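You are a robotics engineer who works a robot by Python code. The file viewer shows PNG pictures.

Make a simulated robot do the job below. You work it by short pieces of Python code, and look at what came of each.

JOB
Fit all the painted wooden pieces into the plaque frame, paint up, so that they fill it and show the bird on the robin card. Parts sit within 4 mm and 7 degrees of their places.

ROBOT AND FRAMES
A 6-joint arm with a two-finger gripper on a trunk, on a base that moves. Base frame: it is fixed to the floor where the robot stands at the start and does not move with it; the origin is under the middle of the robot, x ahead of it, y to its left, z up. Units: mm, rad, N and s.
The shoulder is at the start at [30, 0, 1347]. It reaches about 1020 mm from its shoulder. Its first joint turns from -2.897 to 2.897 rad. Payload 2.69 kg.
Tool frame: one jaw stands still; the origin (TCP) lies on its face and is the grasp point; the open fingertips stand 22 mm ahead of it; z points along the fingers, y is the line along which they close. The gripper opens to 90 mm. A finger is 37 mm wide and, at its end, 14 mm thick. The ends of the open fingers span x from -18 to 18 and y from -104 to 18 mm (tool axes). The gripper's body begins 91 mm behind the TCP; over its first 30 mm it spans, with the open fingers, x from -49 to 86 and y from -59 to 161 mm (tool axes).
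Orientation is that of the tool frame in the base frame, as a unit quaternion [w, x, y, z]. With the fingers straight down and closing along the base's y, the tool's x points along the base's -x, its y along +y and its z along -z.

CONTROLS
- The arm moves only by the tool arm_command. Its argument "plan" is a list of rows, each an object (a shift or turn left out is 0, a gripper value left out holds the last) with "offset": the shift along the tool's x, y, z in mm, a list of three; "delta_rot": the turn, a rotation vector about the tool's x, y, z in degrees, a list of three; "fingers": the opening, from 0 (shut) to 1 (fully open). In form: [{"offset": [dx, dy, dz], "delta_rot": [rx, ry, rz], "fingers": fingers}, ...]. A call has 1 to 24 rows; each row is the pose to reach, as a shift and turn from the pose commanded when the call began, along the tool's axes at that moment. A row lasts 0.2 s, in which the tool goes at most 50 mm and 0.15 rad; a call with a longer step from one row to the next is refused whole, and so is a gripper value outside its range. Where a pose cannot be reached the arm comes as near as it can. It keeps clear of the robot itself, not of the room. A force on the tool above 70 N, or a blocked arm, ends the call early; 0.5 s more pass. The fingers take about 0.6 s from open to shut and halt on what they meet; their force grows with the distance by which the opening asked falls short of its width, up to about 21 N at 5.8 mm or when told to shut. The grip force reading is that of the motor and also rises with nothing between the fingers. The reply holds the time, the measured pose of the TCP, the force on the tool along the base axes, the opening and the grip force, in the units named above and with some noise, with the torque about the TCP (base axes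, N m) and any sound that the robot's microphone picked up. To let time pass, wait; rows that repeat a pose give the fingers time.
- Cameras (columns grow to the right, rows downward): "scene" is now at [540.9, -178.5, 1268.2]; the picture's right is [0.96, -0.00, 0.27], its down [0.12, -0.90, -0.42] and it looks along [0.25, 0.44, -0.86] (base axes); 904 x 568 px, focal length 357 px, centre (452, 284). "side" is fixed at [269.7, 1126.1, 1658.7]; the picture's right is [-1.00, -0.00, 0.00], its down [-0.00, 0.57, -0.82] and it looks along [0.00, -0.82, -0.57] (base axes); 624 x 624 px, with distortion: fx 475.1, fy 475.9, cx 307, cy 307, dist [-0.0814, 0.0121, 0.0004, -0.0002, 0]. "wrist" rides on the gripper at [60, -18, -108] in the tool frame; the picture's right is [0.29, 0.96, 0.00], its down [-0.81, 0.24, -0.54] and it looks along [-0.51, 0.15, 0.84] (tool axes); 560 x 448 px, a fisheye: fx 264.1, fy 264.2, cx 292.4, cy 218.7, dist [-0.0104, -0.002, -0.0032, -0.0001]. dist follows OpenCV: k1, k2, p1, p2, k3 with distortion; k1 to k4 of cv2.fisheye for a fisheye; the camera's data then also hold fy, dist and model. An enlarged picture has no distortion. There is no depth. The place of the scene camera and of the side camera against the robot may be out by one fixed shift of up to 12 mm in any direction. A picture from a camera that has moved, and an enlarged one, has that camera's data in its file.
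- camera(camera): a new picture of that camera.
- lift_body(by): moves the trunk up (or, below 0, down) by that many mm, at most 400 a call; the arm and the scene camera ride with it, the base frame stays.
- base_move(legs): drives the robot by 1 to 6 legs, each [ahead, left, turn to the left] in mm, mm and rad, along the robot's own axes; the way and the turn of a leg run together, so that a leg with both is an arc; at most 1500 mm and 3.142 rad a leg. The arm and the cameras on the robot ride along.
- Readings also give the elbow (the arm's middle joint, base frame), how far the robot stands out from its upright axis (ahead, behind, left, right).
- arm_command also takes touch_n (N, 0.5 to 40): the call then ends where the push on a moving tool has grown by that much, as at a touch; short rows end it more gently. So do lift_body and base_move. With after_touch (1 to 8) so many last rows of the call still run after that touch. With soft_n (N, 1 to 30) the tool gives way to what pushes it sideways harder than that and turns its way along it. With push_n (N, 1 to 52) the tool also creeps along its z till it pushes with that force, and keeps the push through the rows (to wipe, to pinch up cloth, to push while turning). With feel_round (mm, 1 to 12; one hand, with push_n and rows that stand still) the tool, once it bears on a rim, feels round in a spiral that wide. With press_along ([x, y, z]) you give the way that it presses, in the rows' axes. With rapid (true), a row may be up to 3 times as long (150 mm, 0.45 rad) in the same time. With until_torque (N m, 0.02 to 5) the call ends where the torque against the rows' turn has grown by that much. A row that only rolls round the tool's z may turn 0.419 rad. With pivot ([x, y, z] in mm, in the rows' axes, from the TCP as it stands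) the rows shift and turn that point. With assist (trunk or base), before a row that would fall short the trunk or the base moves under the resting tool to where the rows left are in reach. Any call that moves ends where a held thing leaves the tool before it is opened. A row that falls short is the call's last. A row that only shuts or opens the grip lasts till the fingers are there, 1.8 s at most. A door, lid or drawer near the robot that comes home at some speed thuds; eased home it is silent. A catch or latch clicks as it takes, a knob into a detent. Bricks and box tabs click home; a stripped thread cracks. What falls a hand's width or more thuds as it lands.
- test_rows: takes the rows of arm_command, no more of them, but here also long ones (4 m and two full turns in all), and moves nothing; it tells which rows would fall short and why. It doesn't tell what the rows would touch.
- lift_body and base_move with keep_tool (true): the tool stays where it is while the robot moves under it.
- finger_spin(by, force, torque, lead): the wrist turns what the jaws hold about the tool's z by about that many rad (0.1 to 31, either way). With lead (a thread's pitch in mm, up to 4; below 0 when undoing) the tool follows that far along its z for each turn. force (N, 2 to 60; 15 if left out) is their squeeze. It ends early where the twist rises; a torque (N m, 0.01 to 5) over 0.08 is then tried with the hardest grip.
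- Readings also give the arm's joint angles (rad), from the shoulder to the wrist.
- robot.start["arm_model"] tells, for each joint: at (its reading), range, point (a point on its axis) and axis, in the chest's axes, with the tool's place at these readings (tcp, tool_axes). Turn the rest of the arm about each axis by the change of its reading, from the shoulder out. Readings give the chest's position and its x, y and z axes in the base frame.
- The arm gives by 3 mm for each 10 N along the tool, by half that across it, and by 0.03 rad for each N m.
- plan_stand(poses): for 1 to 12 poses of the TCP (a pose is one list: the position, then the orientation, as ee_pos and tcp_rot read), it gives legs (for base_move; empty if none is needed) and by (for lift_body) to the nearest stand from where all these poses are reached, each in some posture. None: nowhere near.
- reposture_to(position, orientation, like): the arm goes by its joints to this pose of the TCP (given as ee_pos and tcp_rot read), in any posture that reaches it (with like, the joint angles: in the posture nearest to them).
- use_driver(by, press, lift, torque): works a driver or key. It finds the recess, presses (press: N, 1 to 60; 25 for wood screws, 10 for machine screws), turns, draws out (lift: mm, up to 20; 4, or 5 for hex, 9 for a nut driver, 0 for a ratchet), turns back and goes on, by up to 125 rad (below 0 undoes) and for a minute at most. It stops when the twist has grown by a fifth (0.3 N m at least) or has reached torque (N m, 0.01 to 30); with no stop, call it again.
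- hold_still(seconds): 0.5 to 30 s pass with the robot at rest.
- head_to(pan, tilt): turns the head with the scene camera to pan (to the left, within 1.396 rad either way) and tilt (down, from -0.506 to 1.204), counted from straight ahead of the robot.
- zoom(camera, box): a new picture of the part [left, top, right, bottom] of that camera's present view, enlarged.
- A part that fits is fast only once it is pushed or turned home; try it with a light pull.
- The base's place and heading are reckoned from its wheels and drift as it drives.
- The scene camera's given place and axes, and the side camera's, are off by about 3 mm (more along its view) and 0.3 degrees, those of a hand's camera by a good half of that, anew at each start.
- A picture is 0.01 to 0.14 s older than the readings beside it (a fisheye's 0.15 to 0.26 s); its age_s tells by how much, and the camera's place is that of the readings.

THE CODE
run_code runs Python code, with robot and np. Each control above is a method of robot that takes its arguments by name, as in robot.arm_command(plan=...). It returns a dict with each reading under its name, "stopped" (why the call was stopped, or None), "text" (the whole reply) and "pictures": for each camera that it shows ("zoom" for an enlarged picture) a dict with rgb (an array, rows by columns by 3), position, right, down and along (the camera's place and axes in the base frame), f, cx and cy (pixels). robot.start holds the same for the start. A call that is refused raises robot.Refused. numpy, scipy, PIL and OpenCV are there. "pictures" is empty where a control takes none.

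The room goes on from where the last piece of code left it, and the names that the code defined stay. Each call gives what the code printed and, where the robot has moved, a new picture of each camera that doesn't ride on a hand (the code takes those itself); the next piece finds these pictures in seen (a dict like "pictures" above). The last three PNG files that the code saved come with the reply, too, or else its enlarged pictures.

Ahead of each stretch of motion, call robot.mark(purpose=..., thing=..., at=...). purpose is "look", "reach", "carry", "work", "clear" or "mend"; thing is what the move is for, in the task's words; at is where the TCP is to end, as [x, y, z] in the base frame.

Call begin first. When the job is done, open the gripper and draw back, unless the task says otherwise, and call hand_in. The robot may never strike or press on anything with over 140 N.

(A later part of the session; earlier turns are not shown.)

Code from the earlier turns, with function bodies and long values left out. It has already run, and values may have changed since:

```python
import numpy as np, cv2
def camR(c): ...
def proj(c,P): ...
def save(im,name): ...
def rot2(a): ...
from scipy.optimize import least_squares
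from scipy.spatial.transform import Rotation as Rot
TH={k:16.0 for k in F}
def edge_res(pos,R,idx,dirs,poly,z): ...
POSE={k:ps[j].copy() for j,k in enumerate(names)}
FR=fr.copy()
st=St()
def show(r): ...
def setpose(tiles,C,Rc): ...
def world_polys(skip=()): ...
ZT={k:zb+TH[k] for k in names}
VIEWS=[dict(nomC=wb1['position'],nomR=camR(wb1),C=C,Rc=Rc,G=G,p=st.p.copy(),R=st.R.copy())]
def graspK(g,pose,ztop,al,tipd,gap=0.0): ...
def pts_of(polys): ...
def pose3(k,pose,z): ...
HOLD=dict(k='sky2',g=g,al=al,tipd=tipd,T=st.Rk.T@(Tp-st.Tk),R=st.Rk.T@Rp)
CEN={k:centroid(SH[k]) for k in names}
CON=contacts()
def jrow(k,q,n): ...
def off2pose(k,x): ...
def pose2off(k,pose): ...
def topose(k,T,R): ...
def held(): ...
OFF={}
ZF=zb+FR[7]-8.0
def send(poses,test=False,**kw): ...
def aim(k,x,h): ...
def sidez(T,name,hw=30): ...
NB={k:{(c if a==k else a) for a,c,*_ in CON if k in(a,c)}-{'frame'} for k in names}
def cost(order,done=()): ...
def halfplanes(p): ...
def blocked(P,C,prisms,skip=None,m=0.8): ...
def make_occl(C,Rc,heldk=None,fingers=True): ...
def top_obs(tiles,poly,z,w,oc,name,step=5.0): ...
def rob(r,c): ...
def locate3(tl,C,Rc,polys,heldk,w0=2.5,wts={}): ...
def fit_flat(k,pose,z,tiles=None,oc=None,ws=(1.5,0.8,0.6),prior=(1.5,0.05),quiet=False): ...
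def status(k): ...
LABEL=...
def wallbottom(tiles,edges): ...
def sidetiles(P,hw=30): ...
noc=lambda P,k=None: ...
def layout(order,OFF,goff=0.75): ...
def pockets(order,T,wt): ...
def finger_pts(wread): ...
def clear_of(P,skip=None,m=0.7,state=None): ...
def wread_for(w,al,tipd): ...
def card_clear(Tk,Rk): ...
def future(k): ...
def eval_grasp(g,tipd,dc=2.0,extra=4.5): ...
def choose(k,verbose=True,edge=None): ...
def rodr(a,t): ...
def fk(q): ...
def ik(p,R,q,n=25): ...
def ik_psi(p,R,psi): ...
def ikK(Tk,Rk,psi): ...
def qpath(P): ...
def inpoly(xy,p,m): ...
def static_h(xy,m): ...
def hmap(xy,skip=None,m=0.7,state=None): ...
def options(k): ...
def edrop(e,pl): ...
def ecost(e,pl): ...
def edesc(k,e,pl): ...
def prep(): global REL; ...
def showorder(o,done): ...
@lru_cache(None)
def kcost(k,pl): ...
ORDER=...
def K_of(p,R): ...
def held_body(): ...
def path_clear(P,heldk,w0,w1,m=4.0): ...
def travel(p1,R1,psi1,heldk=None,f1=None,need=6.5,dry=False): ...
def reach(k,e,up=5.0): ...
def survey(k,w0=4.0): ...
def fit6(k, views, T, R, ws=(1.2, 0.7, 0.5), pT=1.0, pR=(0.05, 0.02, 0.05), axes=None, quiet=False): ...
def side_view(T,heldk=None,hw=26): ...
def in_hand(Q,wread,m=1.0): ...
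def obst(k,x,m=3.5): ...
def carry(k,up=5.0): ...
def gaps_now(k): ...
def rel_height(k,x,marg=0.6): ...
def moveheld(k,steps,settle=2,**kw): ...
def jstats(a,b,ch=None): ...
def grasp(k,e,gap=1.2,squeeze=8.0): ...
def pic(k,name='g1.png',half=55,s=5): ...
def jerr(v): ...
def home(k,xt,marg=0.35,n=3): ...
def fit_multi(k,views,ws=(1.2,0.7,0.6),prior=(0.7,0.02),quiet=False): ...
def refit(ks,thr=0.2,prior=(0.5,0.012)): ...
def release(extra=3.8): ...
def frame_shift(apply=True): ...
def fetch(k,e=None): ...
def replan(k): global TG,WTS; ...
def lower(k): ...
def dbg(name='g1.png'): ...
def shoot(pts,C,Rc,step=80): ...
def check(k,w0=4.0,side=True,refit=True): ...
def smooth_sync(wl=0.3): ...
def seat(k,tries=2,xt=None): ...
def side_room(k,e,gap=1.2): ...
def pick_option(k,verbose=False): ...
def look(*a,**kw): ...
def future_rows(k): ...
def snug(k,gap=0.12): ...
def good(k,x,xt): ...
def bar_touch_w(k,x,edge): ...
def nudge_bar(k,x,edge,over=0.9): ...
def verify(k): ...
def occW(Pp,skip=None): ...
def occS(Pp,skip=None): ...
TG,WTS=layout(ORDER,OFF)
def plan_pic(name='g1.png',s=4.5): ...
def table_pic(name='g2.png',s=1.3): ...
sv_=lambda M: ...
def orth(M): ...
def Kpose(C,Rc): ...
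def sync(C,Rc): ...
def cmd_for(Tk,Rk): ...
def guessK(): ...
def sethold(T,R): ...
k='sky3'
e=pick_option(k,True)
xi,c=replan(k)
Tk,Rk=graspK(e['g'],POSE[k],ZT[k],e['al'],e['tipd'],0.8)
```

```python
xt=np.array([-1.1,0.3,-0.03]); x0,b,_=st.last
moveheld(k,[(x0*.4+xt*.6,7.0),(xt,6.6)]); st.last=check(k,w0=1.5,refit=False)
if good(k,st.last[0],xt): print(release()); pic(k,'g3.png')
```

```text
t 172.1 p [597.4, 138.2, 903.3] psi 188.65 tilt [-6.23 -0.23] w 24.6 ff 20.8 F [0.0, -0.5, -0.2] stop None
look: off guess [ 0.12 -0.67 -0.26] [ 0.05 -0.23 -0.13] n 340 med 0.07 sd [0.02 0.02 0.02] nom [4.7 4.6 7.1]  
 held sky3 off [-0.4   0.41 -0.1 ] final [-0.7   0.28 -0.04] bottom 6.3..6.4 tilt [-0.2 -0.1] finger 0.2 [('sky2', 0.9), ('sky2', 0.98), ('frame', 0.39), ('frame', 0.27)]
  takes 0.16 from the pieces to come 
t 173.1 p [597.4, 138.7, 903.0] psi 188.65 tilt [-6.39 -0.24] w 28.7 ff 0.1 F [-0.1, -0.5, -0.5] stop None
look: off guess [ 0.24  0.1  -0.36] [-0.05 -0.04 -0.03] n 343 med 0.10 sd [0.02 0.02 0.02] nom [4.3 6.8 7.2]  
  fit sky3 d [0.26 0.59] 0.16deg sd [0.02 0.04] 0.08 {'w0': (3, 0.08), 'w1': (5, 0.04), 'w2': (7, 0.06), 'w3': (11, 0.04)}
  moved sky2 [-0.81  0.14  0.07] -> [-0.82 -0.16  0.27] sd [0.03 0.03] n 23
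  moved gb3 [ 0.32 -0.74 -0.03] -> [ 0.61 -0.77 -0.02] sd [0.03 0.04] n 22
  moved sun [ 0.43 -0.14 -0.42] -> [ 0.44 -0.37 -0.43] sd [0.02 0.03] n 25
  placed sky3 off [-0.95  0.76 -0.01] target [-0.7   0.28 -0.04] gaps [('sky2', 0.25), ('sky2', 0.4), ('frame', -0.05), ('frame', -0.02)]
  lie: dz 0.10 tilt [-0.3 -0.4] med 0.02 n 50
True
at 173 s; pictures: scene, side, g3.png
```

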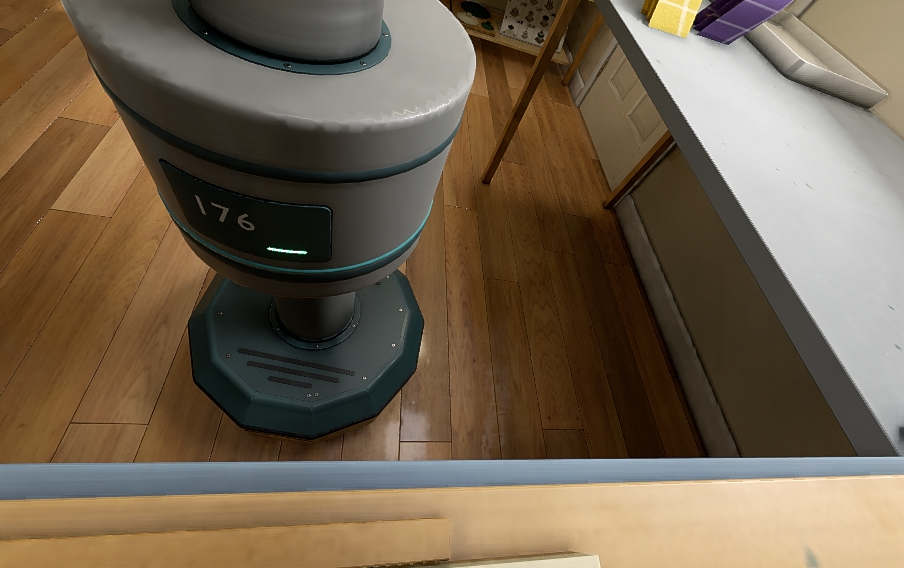

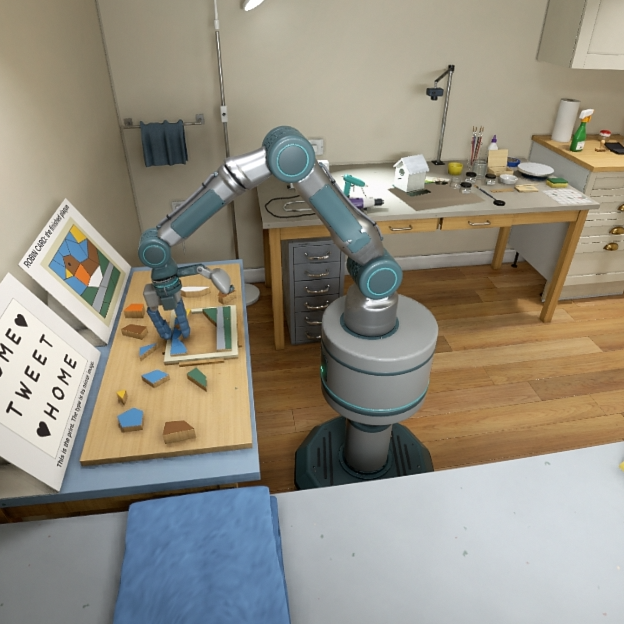

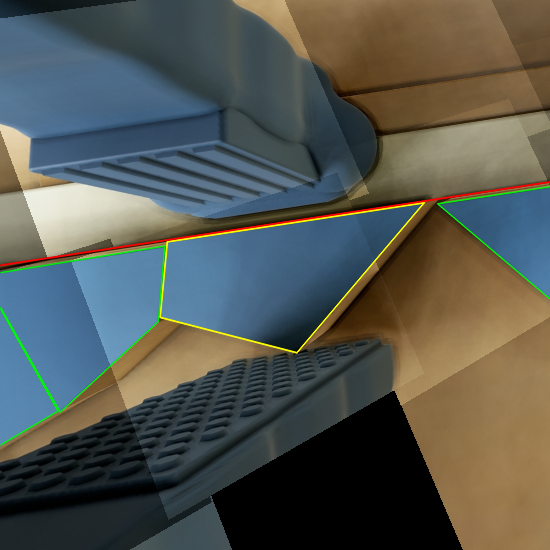

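```python
src='''
def joint(sig=0.35,moved=(),apply=True,wt_table=0.4,minn=5):
    # camera, frame and placed pieces together, from the last look's tiles
    hk=HOLD.get('k') if HOLD.get('k') not in OFF else None
    C=st.tl[0]['position'].copy(); Rc=camR(st.tl[0]); O0={j:OFF[j].copy() for j in OFF}; F0=FR.copy(); out={}
    for w in (1.0,0.6):
        tl=setpose(st.tl,C,Rc); oc=make_occl(C,Rc,hk); WP=world_polys(skip=[hk]); G={}
        for j,(p,z) in WP.items():
            if np.linalg.norm(pts_of({0:(p,z)})[:,:2]-st.Tk[:2],axis=1).min()>170: continue
            o=top_obs(tl,p,z,w,oc,j,step=4.0)
            if o is not None: G[j]=o
        ks=[j for j in G if j in OFF and len(G[j][0])>=minn]; Fc=FR.copy(); Oc={j:OFF[j].copy() for j in OFF}; C0,R0_=C.copy(),Rc.copy()
        sg={j:(1.5 if j in moved else sig) for j in ks}
        def polys(x):
            d={}; c=Fc[1:3]; mv=lambda p:(p-c)@rot2(x[8]).T+c+x[6:8]
            for j in G:
                p,z=WP[j]
                if j in ks:
                    i=9+3*ks.index(j); cj=rot2(POSE[j][0])@CEN[j]+POSE[j][1:]; p=(p-cj)@rot2(x[i+2]/30).T+cj+rot2(Fc[0])@x[i:i+2]
                d[j]=(mv(p) if j in OFF or j in('fin','fout') else p,z)
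            return d
        def rs(x):
            d=polys(x); R_=R0_@Rot.from_rotvec(x[3:6]/150).as_matrix().T
            return {j:edge_res(C0+x[:3],R_,*G[j][:2],*d[j]) for j in G}
        def f(x):
            r=rs(x); a=[(1 if j in OFF or j in('fin','fout') else wt_table)*0.6*rob(r[j]*G[j][2],2.0) for j in G]
            a+=[(Fc[1:3]+x[6:8]-F0[1:3])/0.4,[(Fc[0]+x[8]-F0[0])/0.003],x[:6]/3]+[(Oc[j]+x[9+3*i:12+3*i]-O0[j])/sg[j]*[1,1,1.5] for i,j in enumerate(ks)]
            return np.concatenate(a)
        s=least_squares(f,np.zeros(9+3*len(ks)),x_scale=[1]*8+[0.01]+[1]*(3*len(ks))); x=s.x; res=rs(x)
        C=C0+x[:3]; Rc=orth(R0_@Rot.from_rotvec(x[3:6]/150).as_matrix().T); FR[0]+=x[8]; FR[1:3]+=x[6:8]
        for i,j in enumerate(ks): OFF[j]=Oc[j]+x[9+3*i:12+3*i]
        for j in OFF: POSE[j]=off2pose(j,OFF[j])
    sd_=np.sqrt(np.diag(np.linalg.inv(s.jac.T@s.jac))); med=np.median(np.abs(np.concatenate(list(res.values()))))
    Tk0=st.Tk.copy(); sync(C,Rc); st.tl=setpose(st.tl,C,Rc); st.base=setpose([st.base],C,Rc)[0]; st.oc=make_occl(C,Rc,hk); VIEWS[-1].update(C=C,Rc=Rc); smooth_sync(); st.jres=res; st.jG=G
    print('joint med %.3f'%med,'hand',(st.Tk-Tk0).round(2),'frame',(FR[1:3]-F0[1:3]).round(2),'%.2fdeg'%np.degrees(FR[0]-F0[0]))
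    for i,j in enumerate(ks):
        if np.abs(OFF[j]-O0[j]).max()>0.15: print('   ',j,O0[j].round(2),'->',OFF[j].round(2),'sd',sd_[9+3*i:12+3*i].round(2),'n',len(G[j][0]),'med %.2f'%np.median(np.abs(res[j])))
def allgaps():
    out={}
    for a,c,q,n,gv in CON:
        if a in OFF and (c in OFF or c=='frame'): out.setdefault(a+'-'+c,[]).append(round(float(gv-jrow(a,q,n)@OFF[a]+(0 if c=='frame' else jrow(c,q,n)@OFF[c])),2))
    return out
'''
open('libW.py','w').write(src); exec(src)
look(w0=1.5); joint(); print(allgaps())
k='grL'; e=pick_option(k,True); xi,c=replan(k); print(xi,c,TG[k],snug(k),pockets(ORDER,TG,WTS)); print(e['dr'])
```

```text
look: off guess [ 0.16 -0.08 -0.3 ] [-0.01 -0.03 -0.04] n 369 med 0.06 sd [0.01 0.01 0.01] nom [4.3 6.9 7.1]  
joint med 0.040 hand [ 0.09  0.02 -0.13] frame [0.22 0.04] -0.00deg
    skyTL [-0.57  0.24  0.13] -> [-0.44  0.02  0.12] sd [0.07 0.07 0.12] n 22 med 0.11
    skyTri [0.24 0.17 0.04] -> [ 0.29 -0.03  0.07] sd [0.08 0.06 0.1 ] n 19 med 0.03
    brR [-0.53 -1.34 -0.04] -> [-0.57 -1.13 -0.03] sd [0.08 0.04 0.03] n 54 med 0.05
    gb2 [-1.28 -0.68 -0.09] -> [-1.13 -0.57 -0.07] sd [0.12 0.05 0.07] n 22 med 0.01
    gb3 [ 0.61 -0.77 -0.02] -> [ 0.52 -0.6   0.03] sd [0.08 0.06 0.06] n 22 med 0.02
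{'skyTL-sky2': [0.3, 0.13], 'skyTL-frame': [0.19, 0.35, 0.73, 0.73], 'sky2-sky3': [0.22, 0.37], 'sky2-frame': [0.85, 1.24], 'sky3-frame': [0.07, 0.09], 'skyTri-sun': [0.53, 1.06], 'skyTri-frame': [0.74, 0.77], 'sun-frame': [0.46, 0.0, 1.44, 0.98], 'grR-brR': [1.14, 1.13], 'grR-frame': [1.85, 1.74], 'brL-brR': [0.32, 0.4], 'brL-gb1': [0.27, 0.44], 'brL-gb2': [0.3, 0.52], 'brL-frame': [0.24, 0.23], 'brR-gb2': [0.18, 0.22], 'brR-gb3': [0.23, 0.05], 'brR-frame': [1.35, 1.39], 'gb1-gb2': [0.41, 0.51], 'gb1-frame': [-0.17, -0.11, 0.1, 0.13], 'gb2-gb3': [1.85, 1.76], 'gb2-frame': [0.19, 0.11], 'gb3-frame': [0.1, 0.2, 0.18, 0.26]}
grL: e1 side7 s28 w27.3 xc-11 com-0 marg3 tip5.5 lean18 pick1.4 card183 drop8.0 psi 51>189  room 5 cost 9.4
grL: e3F side7 s14 w27.4 xc-11 com0 marg3 tip5.5 lean18 pick1.4 card178 drop8.0 psi 43>181  room 5 cost 9.4
grL: e1 side7 s26 w27.6 xc-11 com2 marg3 tip5.5 lean18 pick1.4 card182 drop8.0 psi 51>189  room 5 cost 9.4
grL: e3F side7 s16 w27.7 xc-11 com2 marg3 tip5.5 lean18 pick1.4 card176 drop8.0 psi 43>181  room 5 cost 9.5
grL: e1 side7 s24 w27.8 xc-11 com4 marg3 tip5.5 lean17 pick1.4 card180 drop8.0 psi 51>189  room 5 cost 9.5
grL: e1 side7 s30 w27.1 xc-11 com-2 marg3 tip5.5 lean18 pick1.3 card185 drop7.9 psi 51>189  room 5 cost 9.5
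[1.31974001 0.4190873  0.07343989] 1.97 [-0.32818227 -1.33060749  0.03975398] [-0.53820912 -1.39920684  0.05061339] {'tail': np.float64(1.15), 'skyL': np.float64(1.12), 'wing': np.float64(1.94), 'head': np.float64(0.91)}
{'': np.float64(-1.2426555746475287), 'skyTL': np.float64(-13.357341385461268), 'skyL': np.float64(14.757344425352471), 'beak': np.float64(5.826324680379116), 'head': np.float64(7.826324680379116), 'breast': np.float64(23.798209366957394), 'brL': np.float64(7.950299768410673)}
at 173 s; pictures: 2568_zoom.png, 2569_zoom.png, 2570_zoom.png
```

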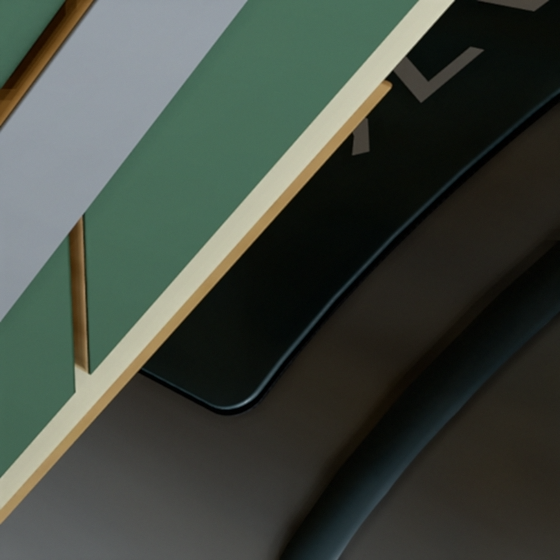

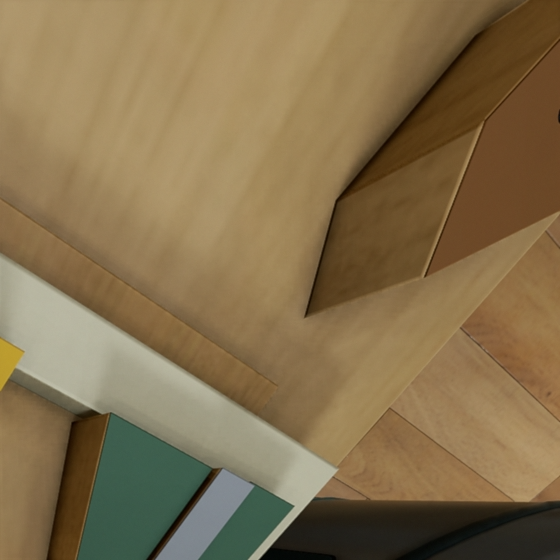

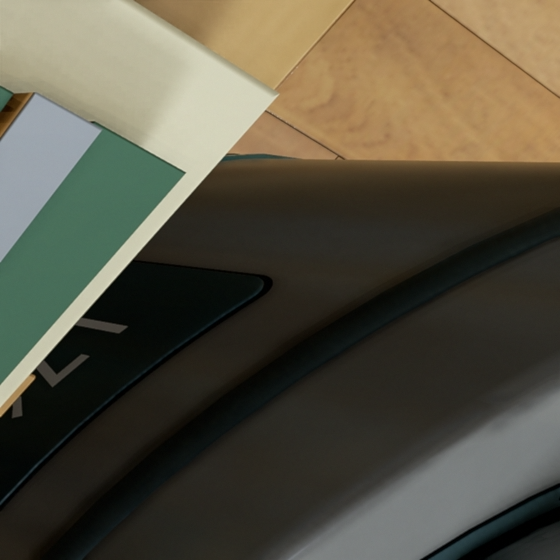

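```python
fetch(k,e); joint(); st.last=gaps_now(k); pic(k,'g2.png')
```

```text
travel rows 19 rapid False dpsi -138 zc+19 clear 7.7 card 174 q6min 0.54 lim 0.57
t 177.4 p [531.2, 303.4, 918.8] psi 50.04 tilt [10.75 13.69] w 30.9 ff 0.1 F [-0.8, -0.3, -0.7] stop None
look: off guess [-0.86 -2.28 -0.59] [0.27 0.52 0.06] n 203 med 0.07 sd [0.02 0.02 0.02] nom [5.3 0.8 8.1]  
  flat grL d [ 0.01 -0.04] -0.07deg sd [0.03 0.03] 0.05 {0: (6, 0.13), 1: (16, 0.07), 2: (8, 0.04), 3: (10, 0.06)}
t 179.7 p [530.4, 306.7, 900.5] psi 50.46 tilt [11.45 13.08] w 25.6 ff 20.6 F [-0.3, -0.1, 0.0] stop None
  expected w 26.0
look: off guess [-1.09  0.85 -0.34] [-0.35 -0.23 -0.05] n 136 med 0.06 sd [0.02 0.03 0.02] nom [5.  2.7 7.1]  
  K err [ 1.38 -0.14  0.31] dz -0.34
  flat grL d [ 0.56 -0.07] 0.77deg sd [0.03 0.04] 0.07 {0: (6, 0.14), 1: (4, 0.14), 2: (8, 0.15), 3: (10, -0.03)}
  fit6 grL d [ 0.5  -0.17 -0.65] [ 0.6 -0.3  0.3] sd [0.07 0.03 0.08] [0.3 0.1 0.1] {'w0': (6, -0.01), 'w1': (4, -0.02), 'w2': (8, 0.04), 'w3': (10, -0.02), 'wb2': (8, -0.15), 's1': (4, -0.16), 's2': (7, -0.29), 's3': (4, 0.12)}
  in K [[-28.1, -26.1, 5.1], [-27.7, 1.9, 14.3], [43.0, 1.4, 14.0], [15.1, -21.2, 6.6]]
 insert at [1.32 0.42 0.07] clear 1.97 final [-0.33 -1.33  0.04] hover 23.0
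travel rows 19 rapid False dpsi 138 zc+32 clear 8.9 card 187 q6min 0.49 lim 0.55
t 184.1 p [508.5, 182.0, 927.3] psi 187.87 tilt [-17.63  -2.5 ] w 25.6 ff 20.6 F [-0.7, -0.3, -0.1] stop None
look: off guess [2.11 1.91 0.25] [-0.27 -0.03 -0.14] n 182 med 0.03 sd [0.03 0.03 0.03] nom [6.1 6.1 7.5]  
  fit6 grL d [-0.35  0.02  0.07] [ 0.9  0.6 -0. ] sd [0.05 0.03 0.07] [0.2 0.1 0.1] {'w0': (6, -0.03), 'w1': (4, -0.05), 'w2': (8, -0.05), 'w3': (10, -0.01), 'wb2': (8, 0.04), 's0': (6, 0.04), 's1': (2, -0.1), 's2': (2, -0.03), 's3': (7, 0.08)}
 held grL off [-0.27  3.02  0.02] final [-0.33 -1.33  0.04] bottom 22.6..23.7 tilt [-1.   0.7] finger 16.3 [('brL', 4.62), ('brL', 4.5), ('frame', 0.42), ('frame', 0.52)]
joint med 0.017 hand [-0.12 -0.01  0.01] frame [0.06 0.02] 0.01deg
    skyTri [ 0.29 -0.03  0.07] -> [ 0.41 -0.22  0.11] sd [0.14 0.11 0.11] n 11 med 0.01
    brR [-0.57 -1.13 -0.03] -> [-0.61 -1.28 -0.03] sd [0.14 0.09 0.05] n 32 med 0.02
 held grL off [-0.29  2.9   0.  ] final [-0.33 -1.33  0.04] bottom 22.6..23.6 tilt [-1.1  0.7] finger 16.3 [('brL', 4.57), ('brL', 4.45), ('frame', 0.41), ('frame', 0.5)]
at 184 s; pictures: scene, side, g1.png, g2.png
```

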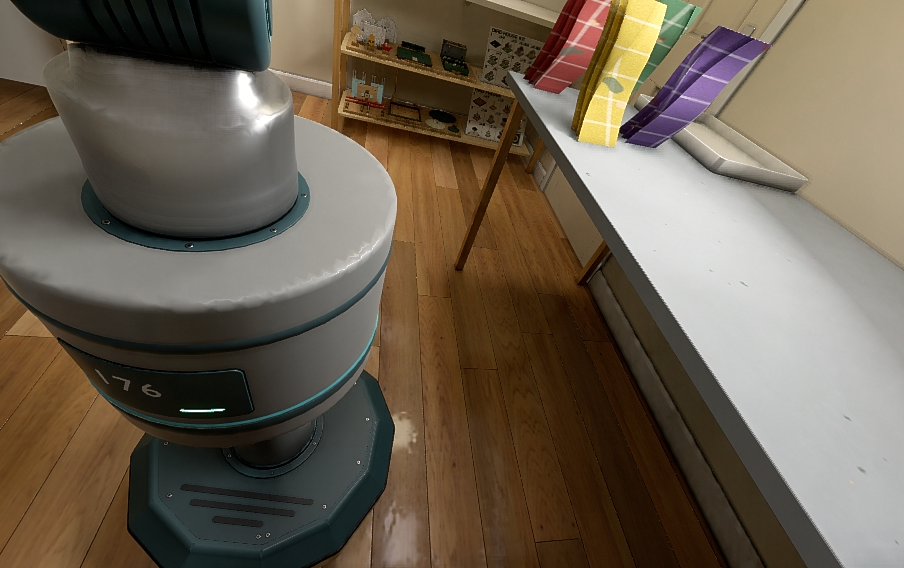

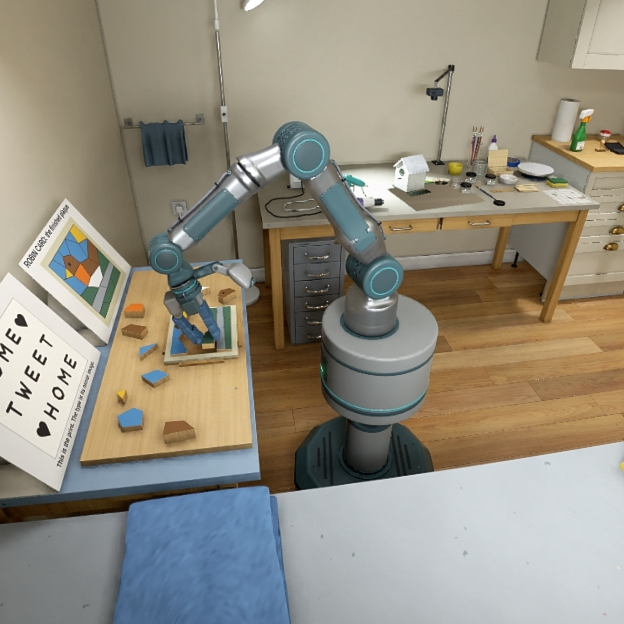

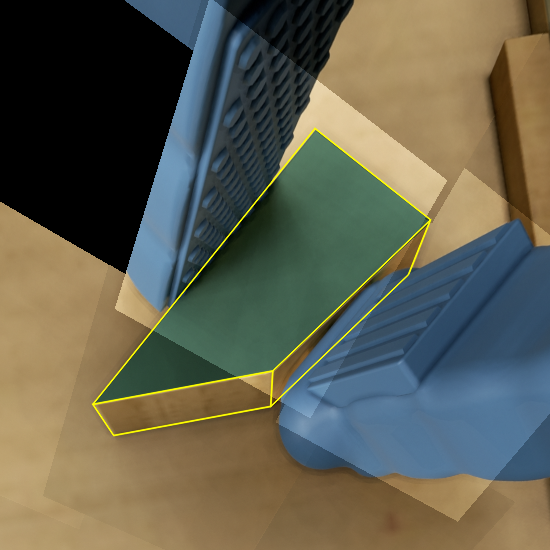

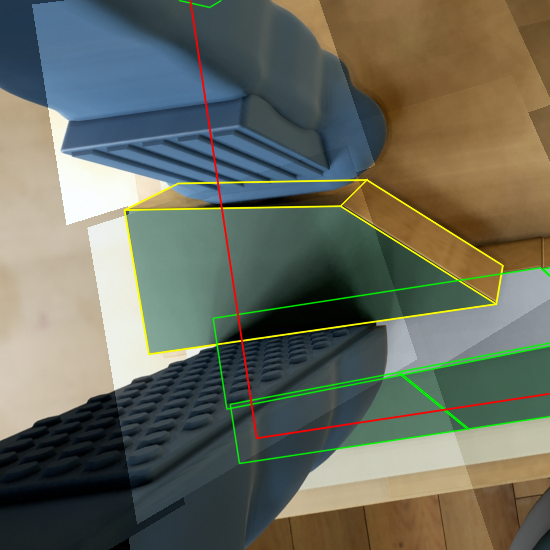

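```python
x0,b,_=st.last; xi=np.array([1.3,0.6,0.05]); xt=np.array([0.4,-1.5,0.05]); print(rel_height(k,xi),rel_height(k,xt))
moveheld(k,[(x0*.4+xi*.6,22),(xi,19.5),(xi,15),(xi,11),(xi*.6+xt*.4,9.3),(xi*.2+xt*.8,8.6)]); st.last=check(k,w0=2,refit=False); pic(k,'g2.png')
```

```text
7.433202210569652 8.881973803349274
t 185.8 p [503.9, 178.9, 913.1] psi 188.28 tilt [-18.69  -1.89] w 25.6 ff 20.2 F [-0.7, -0.3, 0.6] stop None
look: off guess [-0.82 -1.29 -0.74] [ 0.24 -0.44 -0.03] n 159 med 0.03 sd [0.02 0.03 0.03] nom [4.1 4.8 7.8] {'brL': (11, 0.49)} 
 held grL off [ 1.65 -1.84  0.04] final [-0.33 -1.33  0.04] bottom 7.7..8.1 tilt [-0.4 -0.2] finger -0.5 [('brL', -0.21), ('brL', -0.25), ('frame', 2.32), ('frame', 2.44)]
at 186 s; pictures: scene, side, g2.png
```

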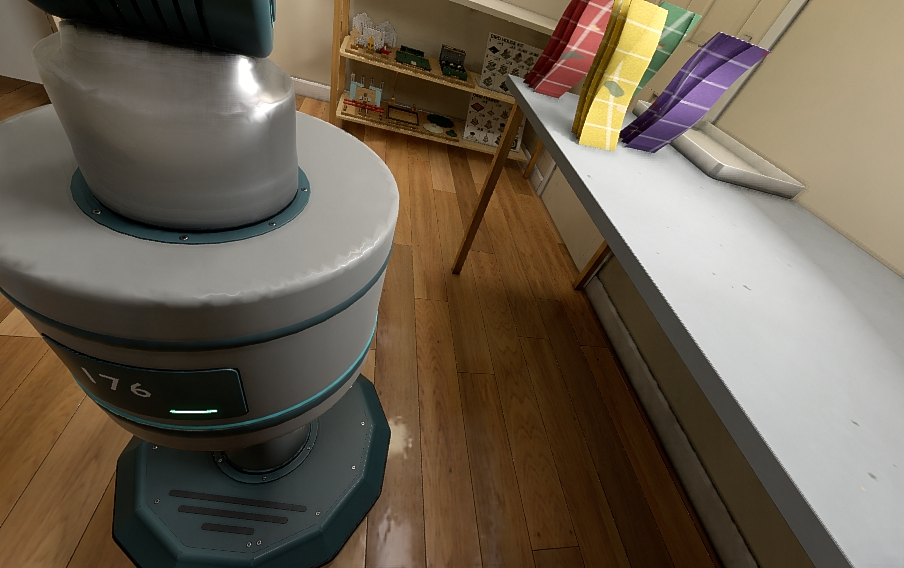

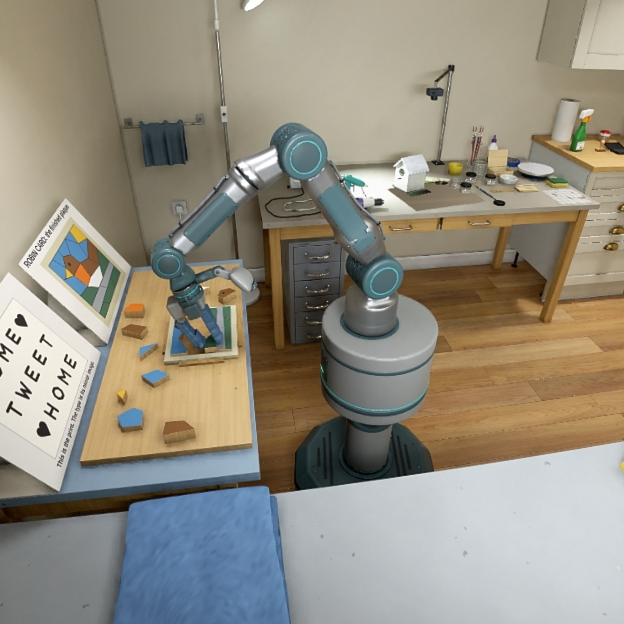

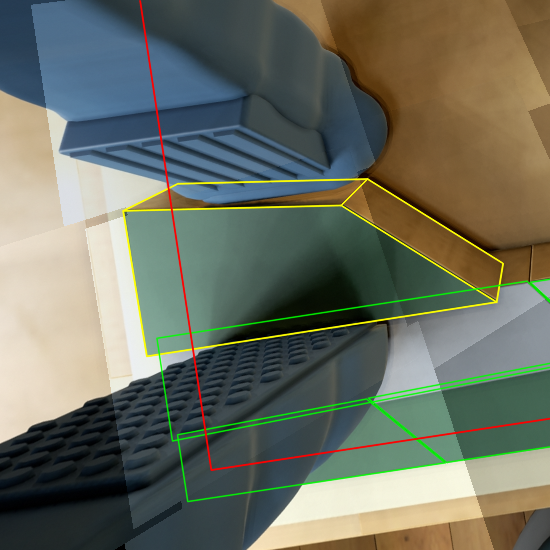

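```python
joint(moved=['brL']); st.last=gaps_now(k)
xt=np.array([0.1,-1.7,0.05]); x0=st.last[0]
moveheld(k,[(x0*.4+xt*.6,8.3),(xt,8.2)]); st.last=check(k,w0=1.5,refit=False)
```

```text
joint med 0.017 hand [0.34 0.19 0.12] frame [0.08 0.  ] -0.02deg
    sky2 [-0.69 -0.37  0.21] -> [-0.72 -0.14  0.16] sd [0.11 0.07 0.1 ] n 23 med 0.02
    brL [-0.48 -0.98  0.07] -> [-0.41 -1.3   0.  ] sd [0.12 0.13 0.11] n 14 med 0.01
    brR [-0.61 -1.28 -0.03] -> [-0.86 -1.14 -0.04] sd [0.11 0.09 0.05] n 31 med 0.04
    gb2 [-1.2  -0.66 -0.04] -> [-1.37 -0.65  0.01] sd [0.12 0.05 0.06] n 21 med 0.01
    gb3 [ 0.38 -0.7  -0.01] -> [ 0.2  -0.63 -0.01] sd [0.13 0.11 0.12] n 12 med 0.01
 held grL off [ 1.49 -1.65  0.02] final [-0.33 -1.33  0.04] bottom 7.8..8.2 tilt [-0.3 -0.3] finger -0.4 [('brL', 0.24), ('brL', 0.31), ('frame', 2.17), ('frame', 2.27)]
t 186.7 p [504.4, 179.9, 912.2] psi 188.29 tilt [-18.62  -1.81] w 25.6 ff 20.9 F [2.4, -1.3, 0.1] stop None
look: off guess [ 0.09 -0.74 -0.28] [ 0.25 -0.24 -0.06] n 158 med 0.02 sd [0.02 0.03 0.02] nom [4.7 4.3 7.2]  
 held grL off [ 0.75 -1.59  0.02] final [-0.33 -1.33  0.04] bottom 7.7..8.1 tilt [-0.2 -0.2] finger -0.5 [('brL', 0.3), ('brL', 0.38), ('frame', 1.42), ('frame', 1.53)]
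at 187 s; pictures: scene, side, 2739_zoom.png, 2740_zoom.png, 2741_zoom.png
```

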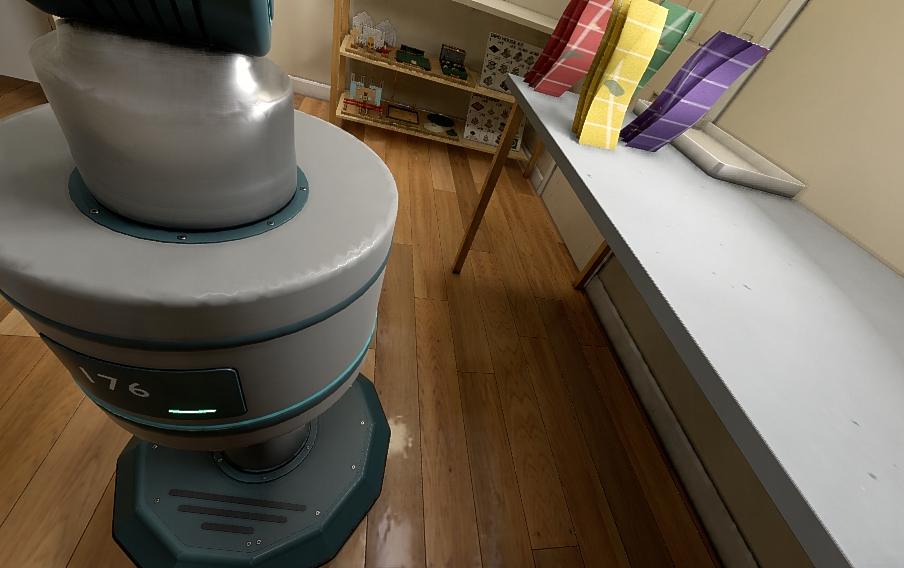

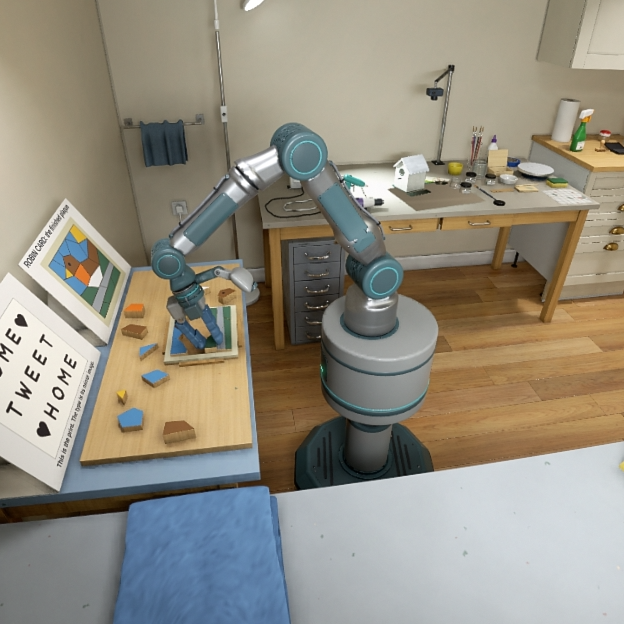

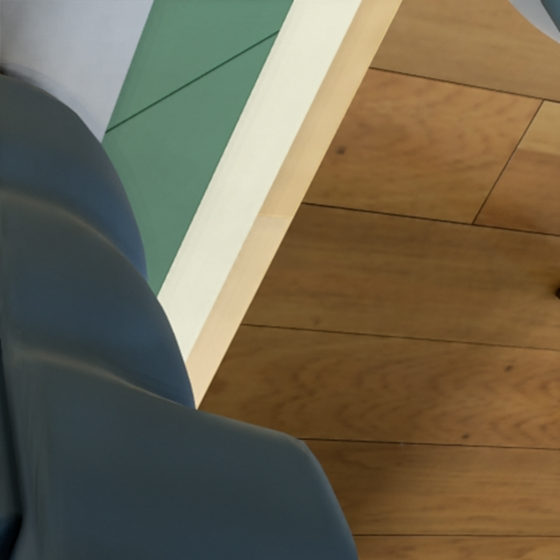

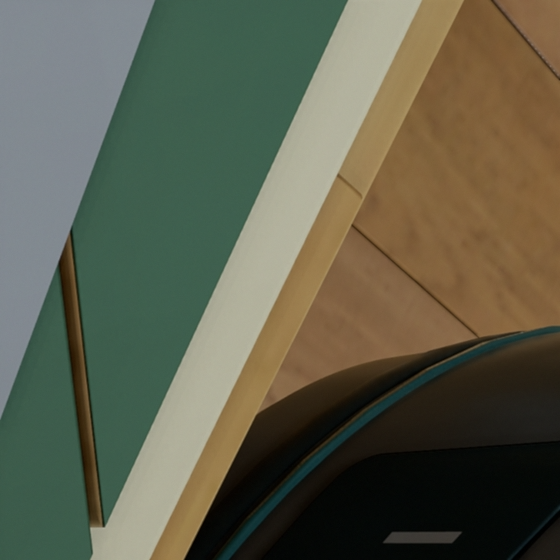

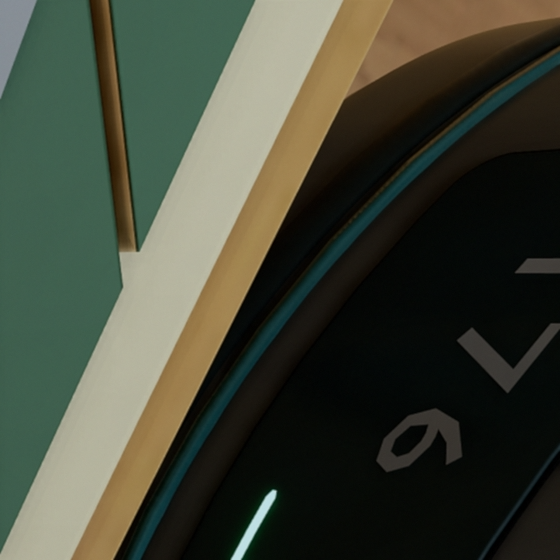

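```python
src='''
def release(extra=3.8,ease=True):
    k=HOLD['k']; T,R=held(); f=(st.w+extra)/90; x0=pose2off(k,topose(k,T-R[:,2]*TH[k],R))
    robot.mark(purpose='clear',thing=LABEL[k],at=(st.cp+[0,0,30]).round(0).tolist())
    r=send(([(st.cp,st.cR,(st.w+0.3)/90)]*2 if ease else [])+[(st.cp,st.cR,f)]*4); show(r)
    POSE[k]=topose(k,T-R[:,2]*TH[k],R); ZT[k]=ZF+TH[k]; OFF[k]=pose2off(k,POSE[k]); HOLD['k']=None
    look(skip=[k],w0=1.5,wts={j:0.4 for j in NB[k]})
    o=fit_multi(k,[(st.tl,st.oc)],ws=(2.0,1.0,0.6),prior=(1.5,0.04))
    if o is not None: POSE[k]=o[0]; OFF[k]=pose2off(k,POSE[k])
    joint(moved=[k]); status(k); print('  shift on release',(OFF[k]-x0).round(2))
    T,R=pose3(k,POSE[k],ZT[k]); T2,R2,inf=fit6(k,[(st.tl,st.oc,False),side_view(T,None)[:2]+(False,)],T,R,ws=(1.0,0.6),pT=1.5,pR=(0.06,0.06,0.03),quiet=True)
    if inf is not None: print('  lie: dz %.2f'%(T2-T)[2],'tilt',np.degrees(R2[:2,2]).round(1),'med %.2f n %d'%(inf['med'],inf['n']))
    st.flat=o is not None and o[1]['med']<0.12 and (inf is None or (abs((T2-T)[2])<1.0 and np.degrees(np.hypot(*R2[:2,2]))<2.5))
    return st.flat
'''
open('libX.py','w').write(src); exec(src)
print(release()); pic(k,'g3.png')
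```

```text
t 188.3 p [504.5, 178.3, 914.4] psi 188.28 tilt [-18.54  -1.88] w 29.4 ff 0.1 F [1.1, 0.2, 3.3] stop None
look: off guess [ 0.08 -0.27  0.55] [ 0.05 -0.28 -0.01] n 166 med 0.03 sd [0.02 0.03 0.02] nom [5.5 5.  8.3]  
  fit grL d [-0.13  1.26] -6.70deg sd [0.08 0.04] 0.23 {'w0': (6, 0.0), 'w1': (2, -0.29), 'w3': (3, -0.01)}
joint med 0.017 hand [-0.11  0.09 -0.04] frame [-0.04  0.03] 0.02deg
    brL [-0.41 -1.3   0.  ] -> [-0.67 -1.22 -0.03] sd [0.12 0.09 0.04] n 24 med 0.04
  placed grL off [-0.56 -1.57 -3.52] target [-0.33 -1.33  0.04] gaps [('brL', 3.48), ('brL', -4.73), ('frame', 2.16), ('frame', -1.22)]
  shift on release [-1.31  0.02 -3.54]
  lie: dz -0.30 tilt [ 2.9 -2.5] med 0.04 n 22
False
at 188 s; pictures: scene, side, g3.png
```

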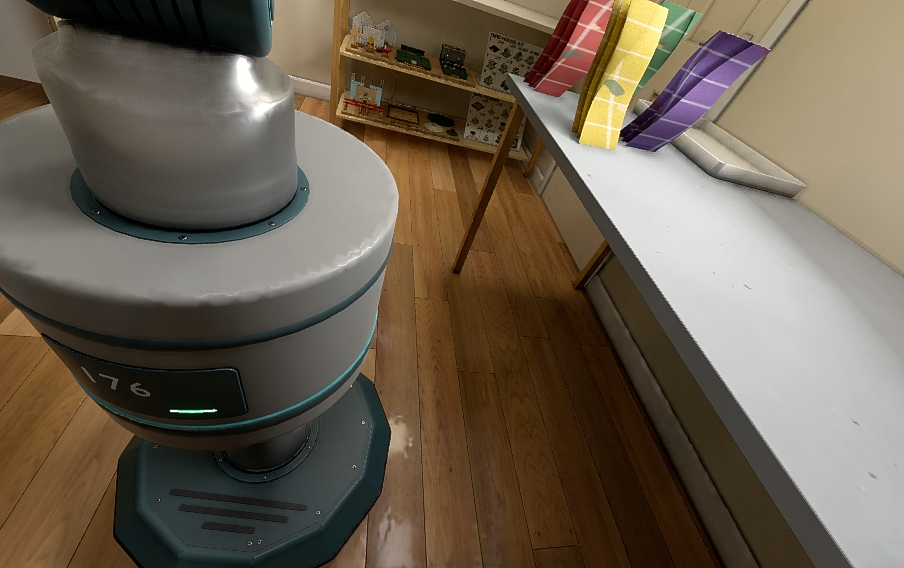

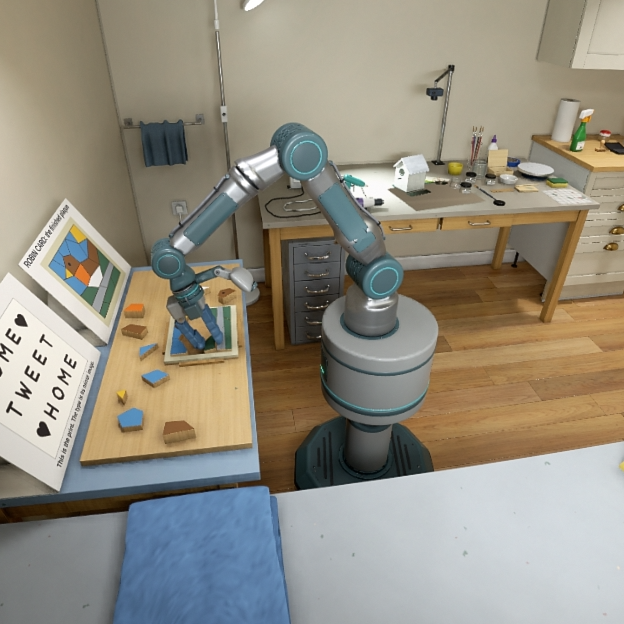

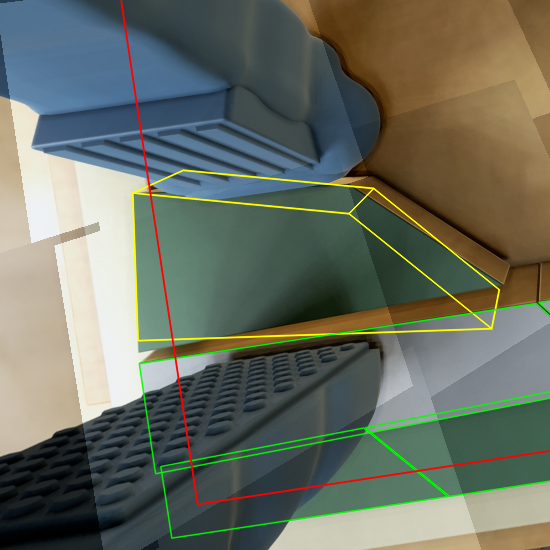

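```python
OFF[k]=np.array([0.3,-1.5,0.0]); POSE[k]=off2pose(k,OFF[k]); T,R=pose3(k,POSE[k],ZT[k])
b=robot.camera(camera='wrist')['pictures']['wrist']; u=proj(st.base,T)
zt=robot.zoom(camera='wrist',box=[u[0]-110,u[1]-110,u[0]+110,u[1]+110])['pictures']['zoom']; save(zt['rgb'],'g1.png')
sidez(T,'g2.png',26)
```

```text
at 188 s; pictures: g1.png, g2.png
```

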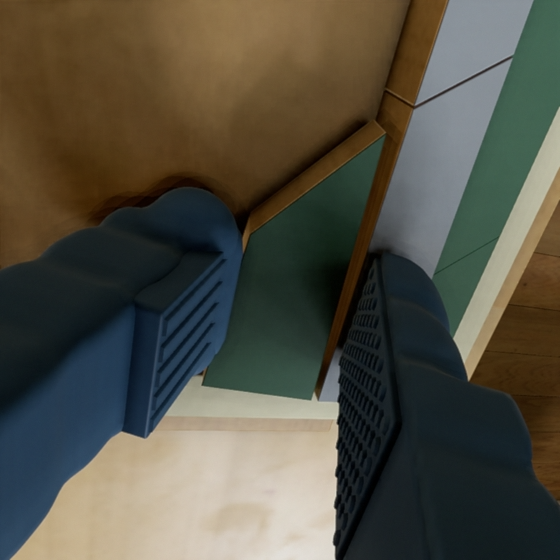

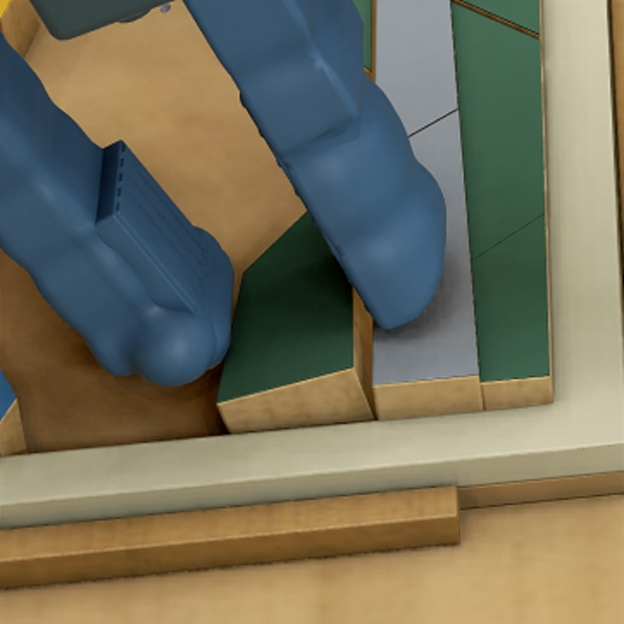

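```python
robot.mark(purpose='clear',thing=LABEL[k],at=(st.cp+[0,0,12]).round(0).tolist())
p0=st.cp.copy(); R0c=st.cR.copy()
r=send([(p0+[0,0,v],R0c,None) for v in (3,8,12,12,12)]); show(r)
look(skip=[k],w0=2.0); o=fit_multi(k,[(st.tl,st.oc)],ws=(3.0,2.0,1.0,0.6),prior=(2.5,0.06))
POSE[k]=o[0]; OFF[k]=pose2off(k,POSE[k]); joint(moved=[k]); status(k); pic(k,'g1.png'); sidez(T,'g2.png',26)
```

```text
t 189.4 p [503.9, 180.1, 924.7] psi 188.26 tilt [-18.61  -1.97] w 29.6 ff 0.0 F [0.1, -0.3, 0.8] stop None
look: off guess [-0.29  0.38 -1.63] [ 0.02 -0.07  0.  ] n 185 med 0.02 sd [0.02 0.02 0.02] nom [3.7 5.3 7. ]  
  fit grL d [ 0.73 -1.28] 4.37deg sd [0.04 0.06] 0.09 {'w0': (5, -0.04), 'w1': (5, -0.24), 'w2': (6, -0.01), 'w3': (7, -0.17)}
joint med 0.021 hand [-0.13  0.03 -0.04] frame [-0.03 -0.04] -0.01deg
    skyTL [-0.56  0.12  0.11] -> [-0.72  0.27  0.12] sd [0.12 0.13 0.15] n 8 med 0.00
    skyTri [ 0.41 -0.22  0.11] -> [ 0.02 -0.12  0.09] sd [0.15 0.15 0.15] n 7 med 0.01
  placed grL off [ 1.62 -1.03  2.28] target [-0.33 -1.33  0.04] gaps [('brL', -1.31), ('brL', 4.16), ('frame', 0.99), ('frame', 3.32)]
at 189 s; pictures: scene, side, g1.png, g2.png
```

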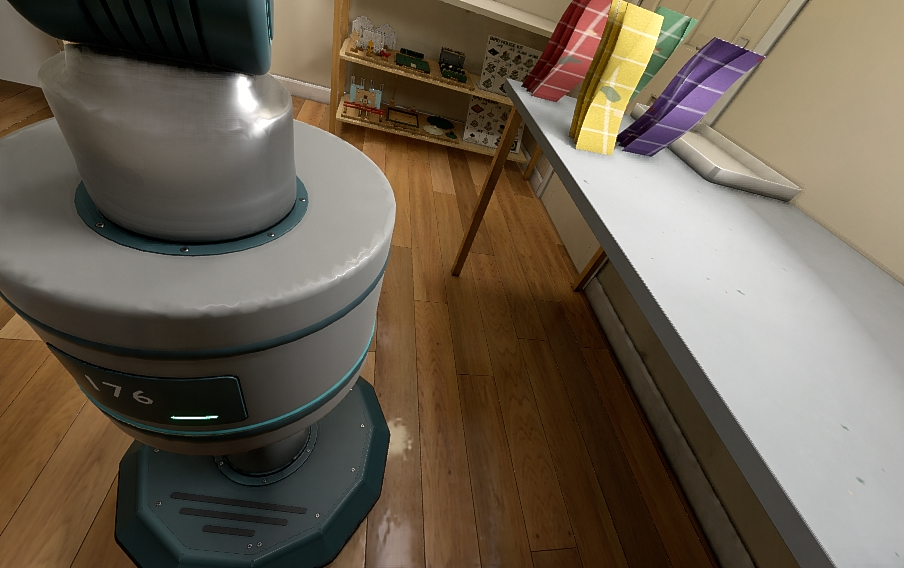

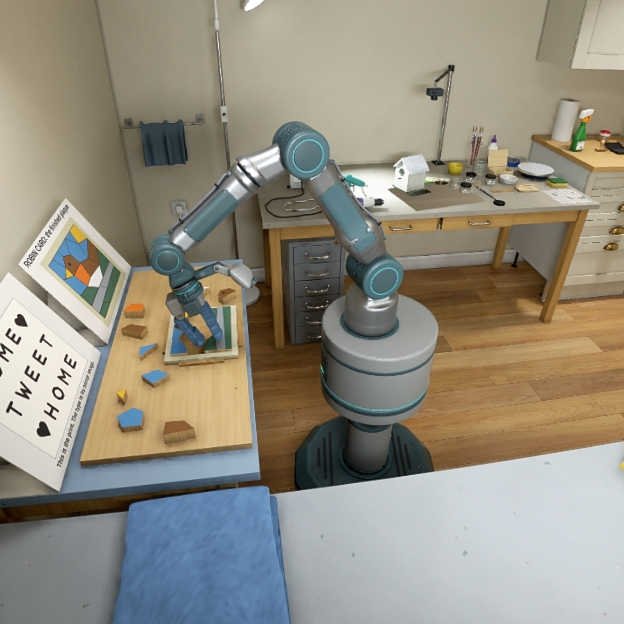

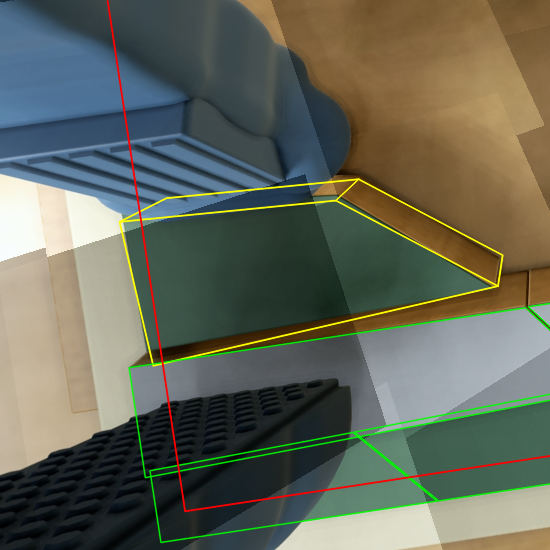

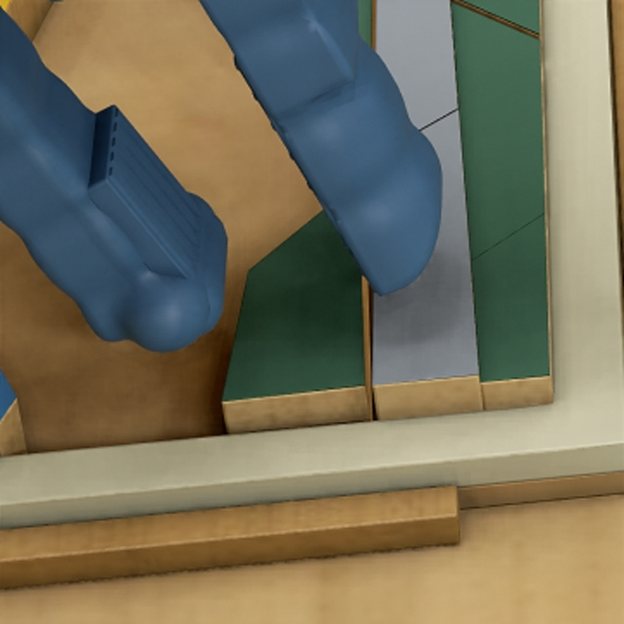

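```python
OFF[k]=np.array([0.3,0.5,0.0]); POSE[k]=off2pose(k,OFF[k]); look(skip=[k],w0=1.5)
o=fit_multi(k,[(st.tl,st.oc),side_view(T,None)],ws=(2.0,1.0,0.6),prior=(1.5,0.03))
POSE[k]=o[0]; OFF[k]=pose2off(k,POSE[k]); joint(moved=[k]); status(k); pic(k,'g1.png')
TG,WTS=layout(ORDER,OFF); print(pockets(ORDER,TG,WTS))
```

```text
look: off guess [-0.23  0.15 -0.85] [ 0.03 -0.12 -0.01] n 183 med 0.02 sd [0.02 0.02 0.02] nom [3.4 5.4 7. ]  
  fit grL d [ 0.29 -0.97] 1.56deg sd [0.02 0.04] 0.05 {'w0': (5, -0.12), 'w1': (16, -0.06), 'w2': (8, -0.06), 'w3': (2, -0.16), 's0': (6, 0.17), 's1': (6, 0.31), 's2': (4, 0.08), 's3': (10, -0.09)}
joint med 0.017 hand [0.11 0.01 0.04] frame [ 0.   -0.01] -0.00deg
  placed grL off [1.31 0.72 0.79] target [-0.33 -1.33  0.04] gaps [('brL', 1.76), ('brL', 3.73), ('frame', 1.54), ('frame', 2.41)]
{'tail': np.float64(1.13), 'skyL': np.float64(0.52), 'wing': np.float64(1.12), 'head': np.float64(0.67)}
at 189 s; pictures: g1.png
```

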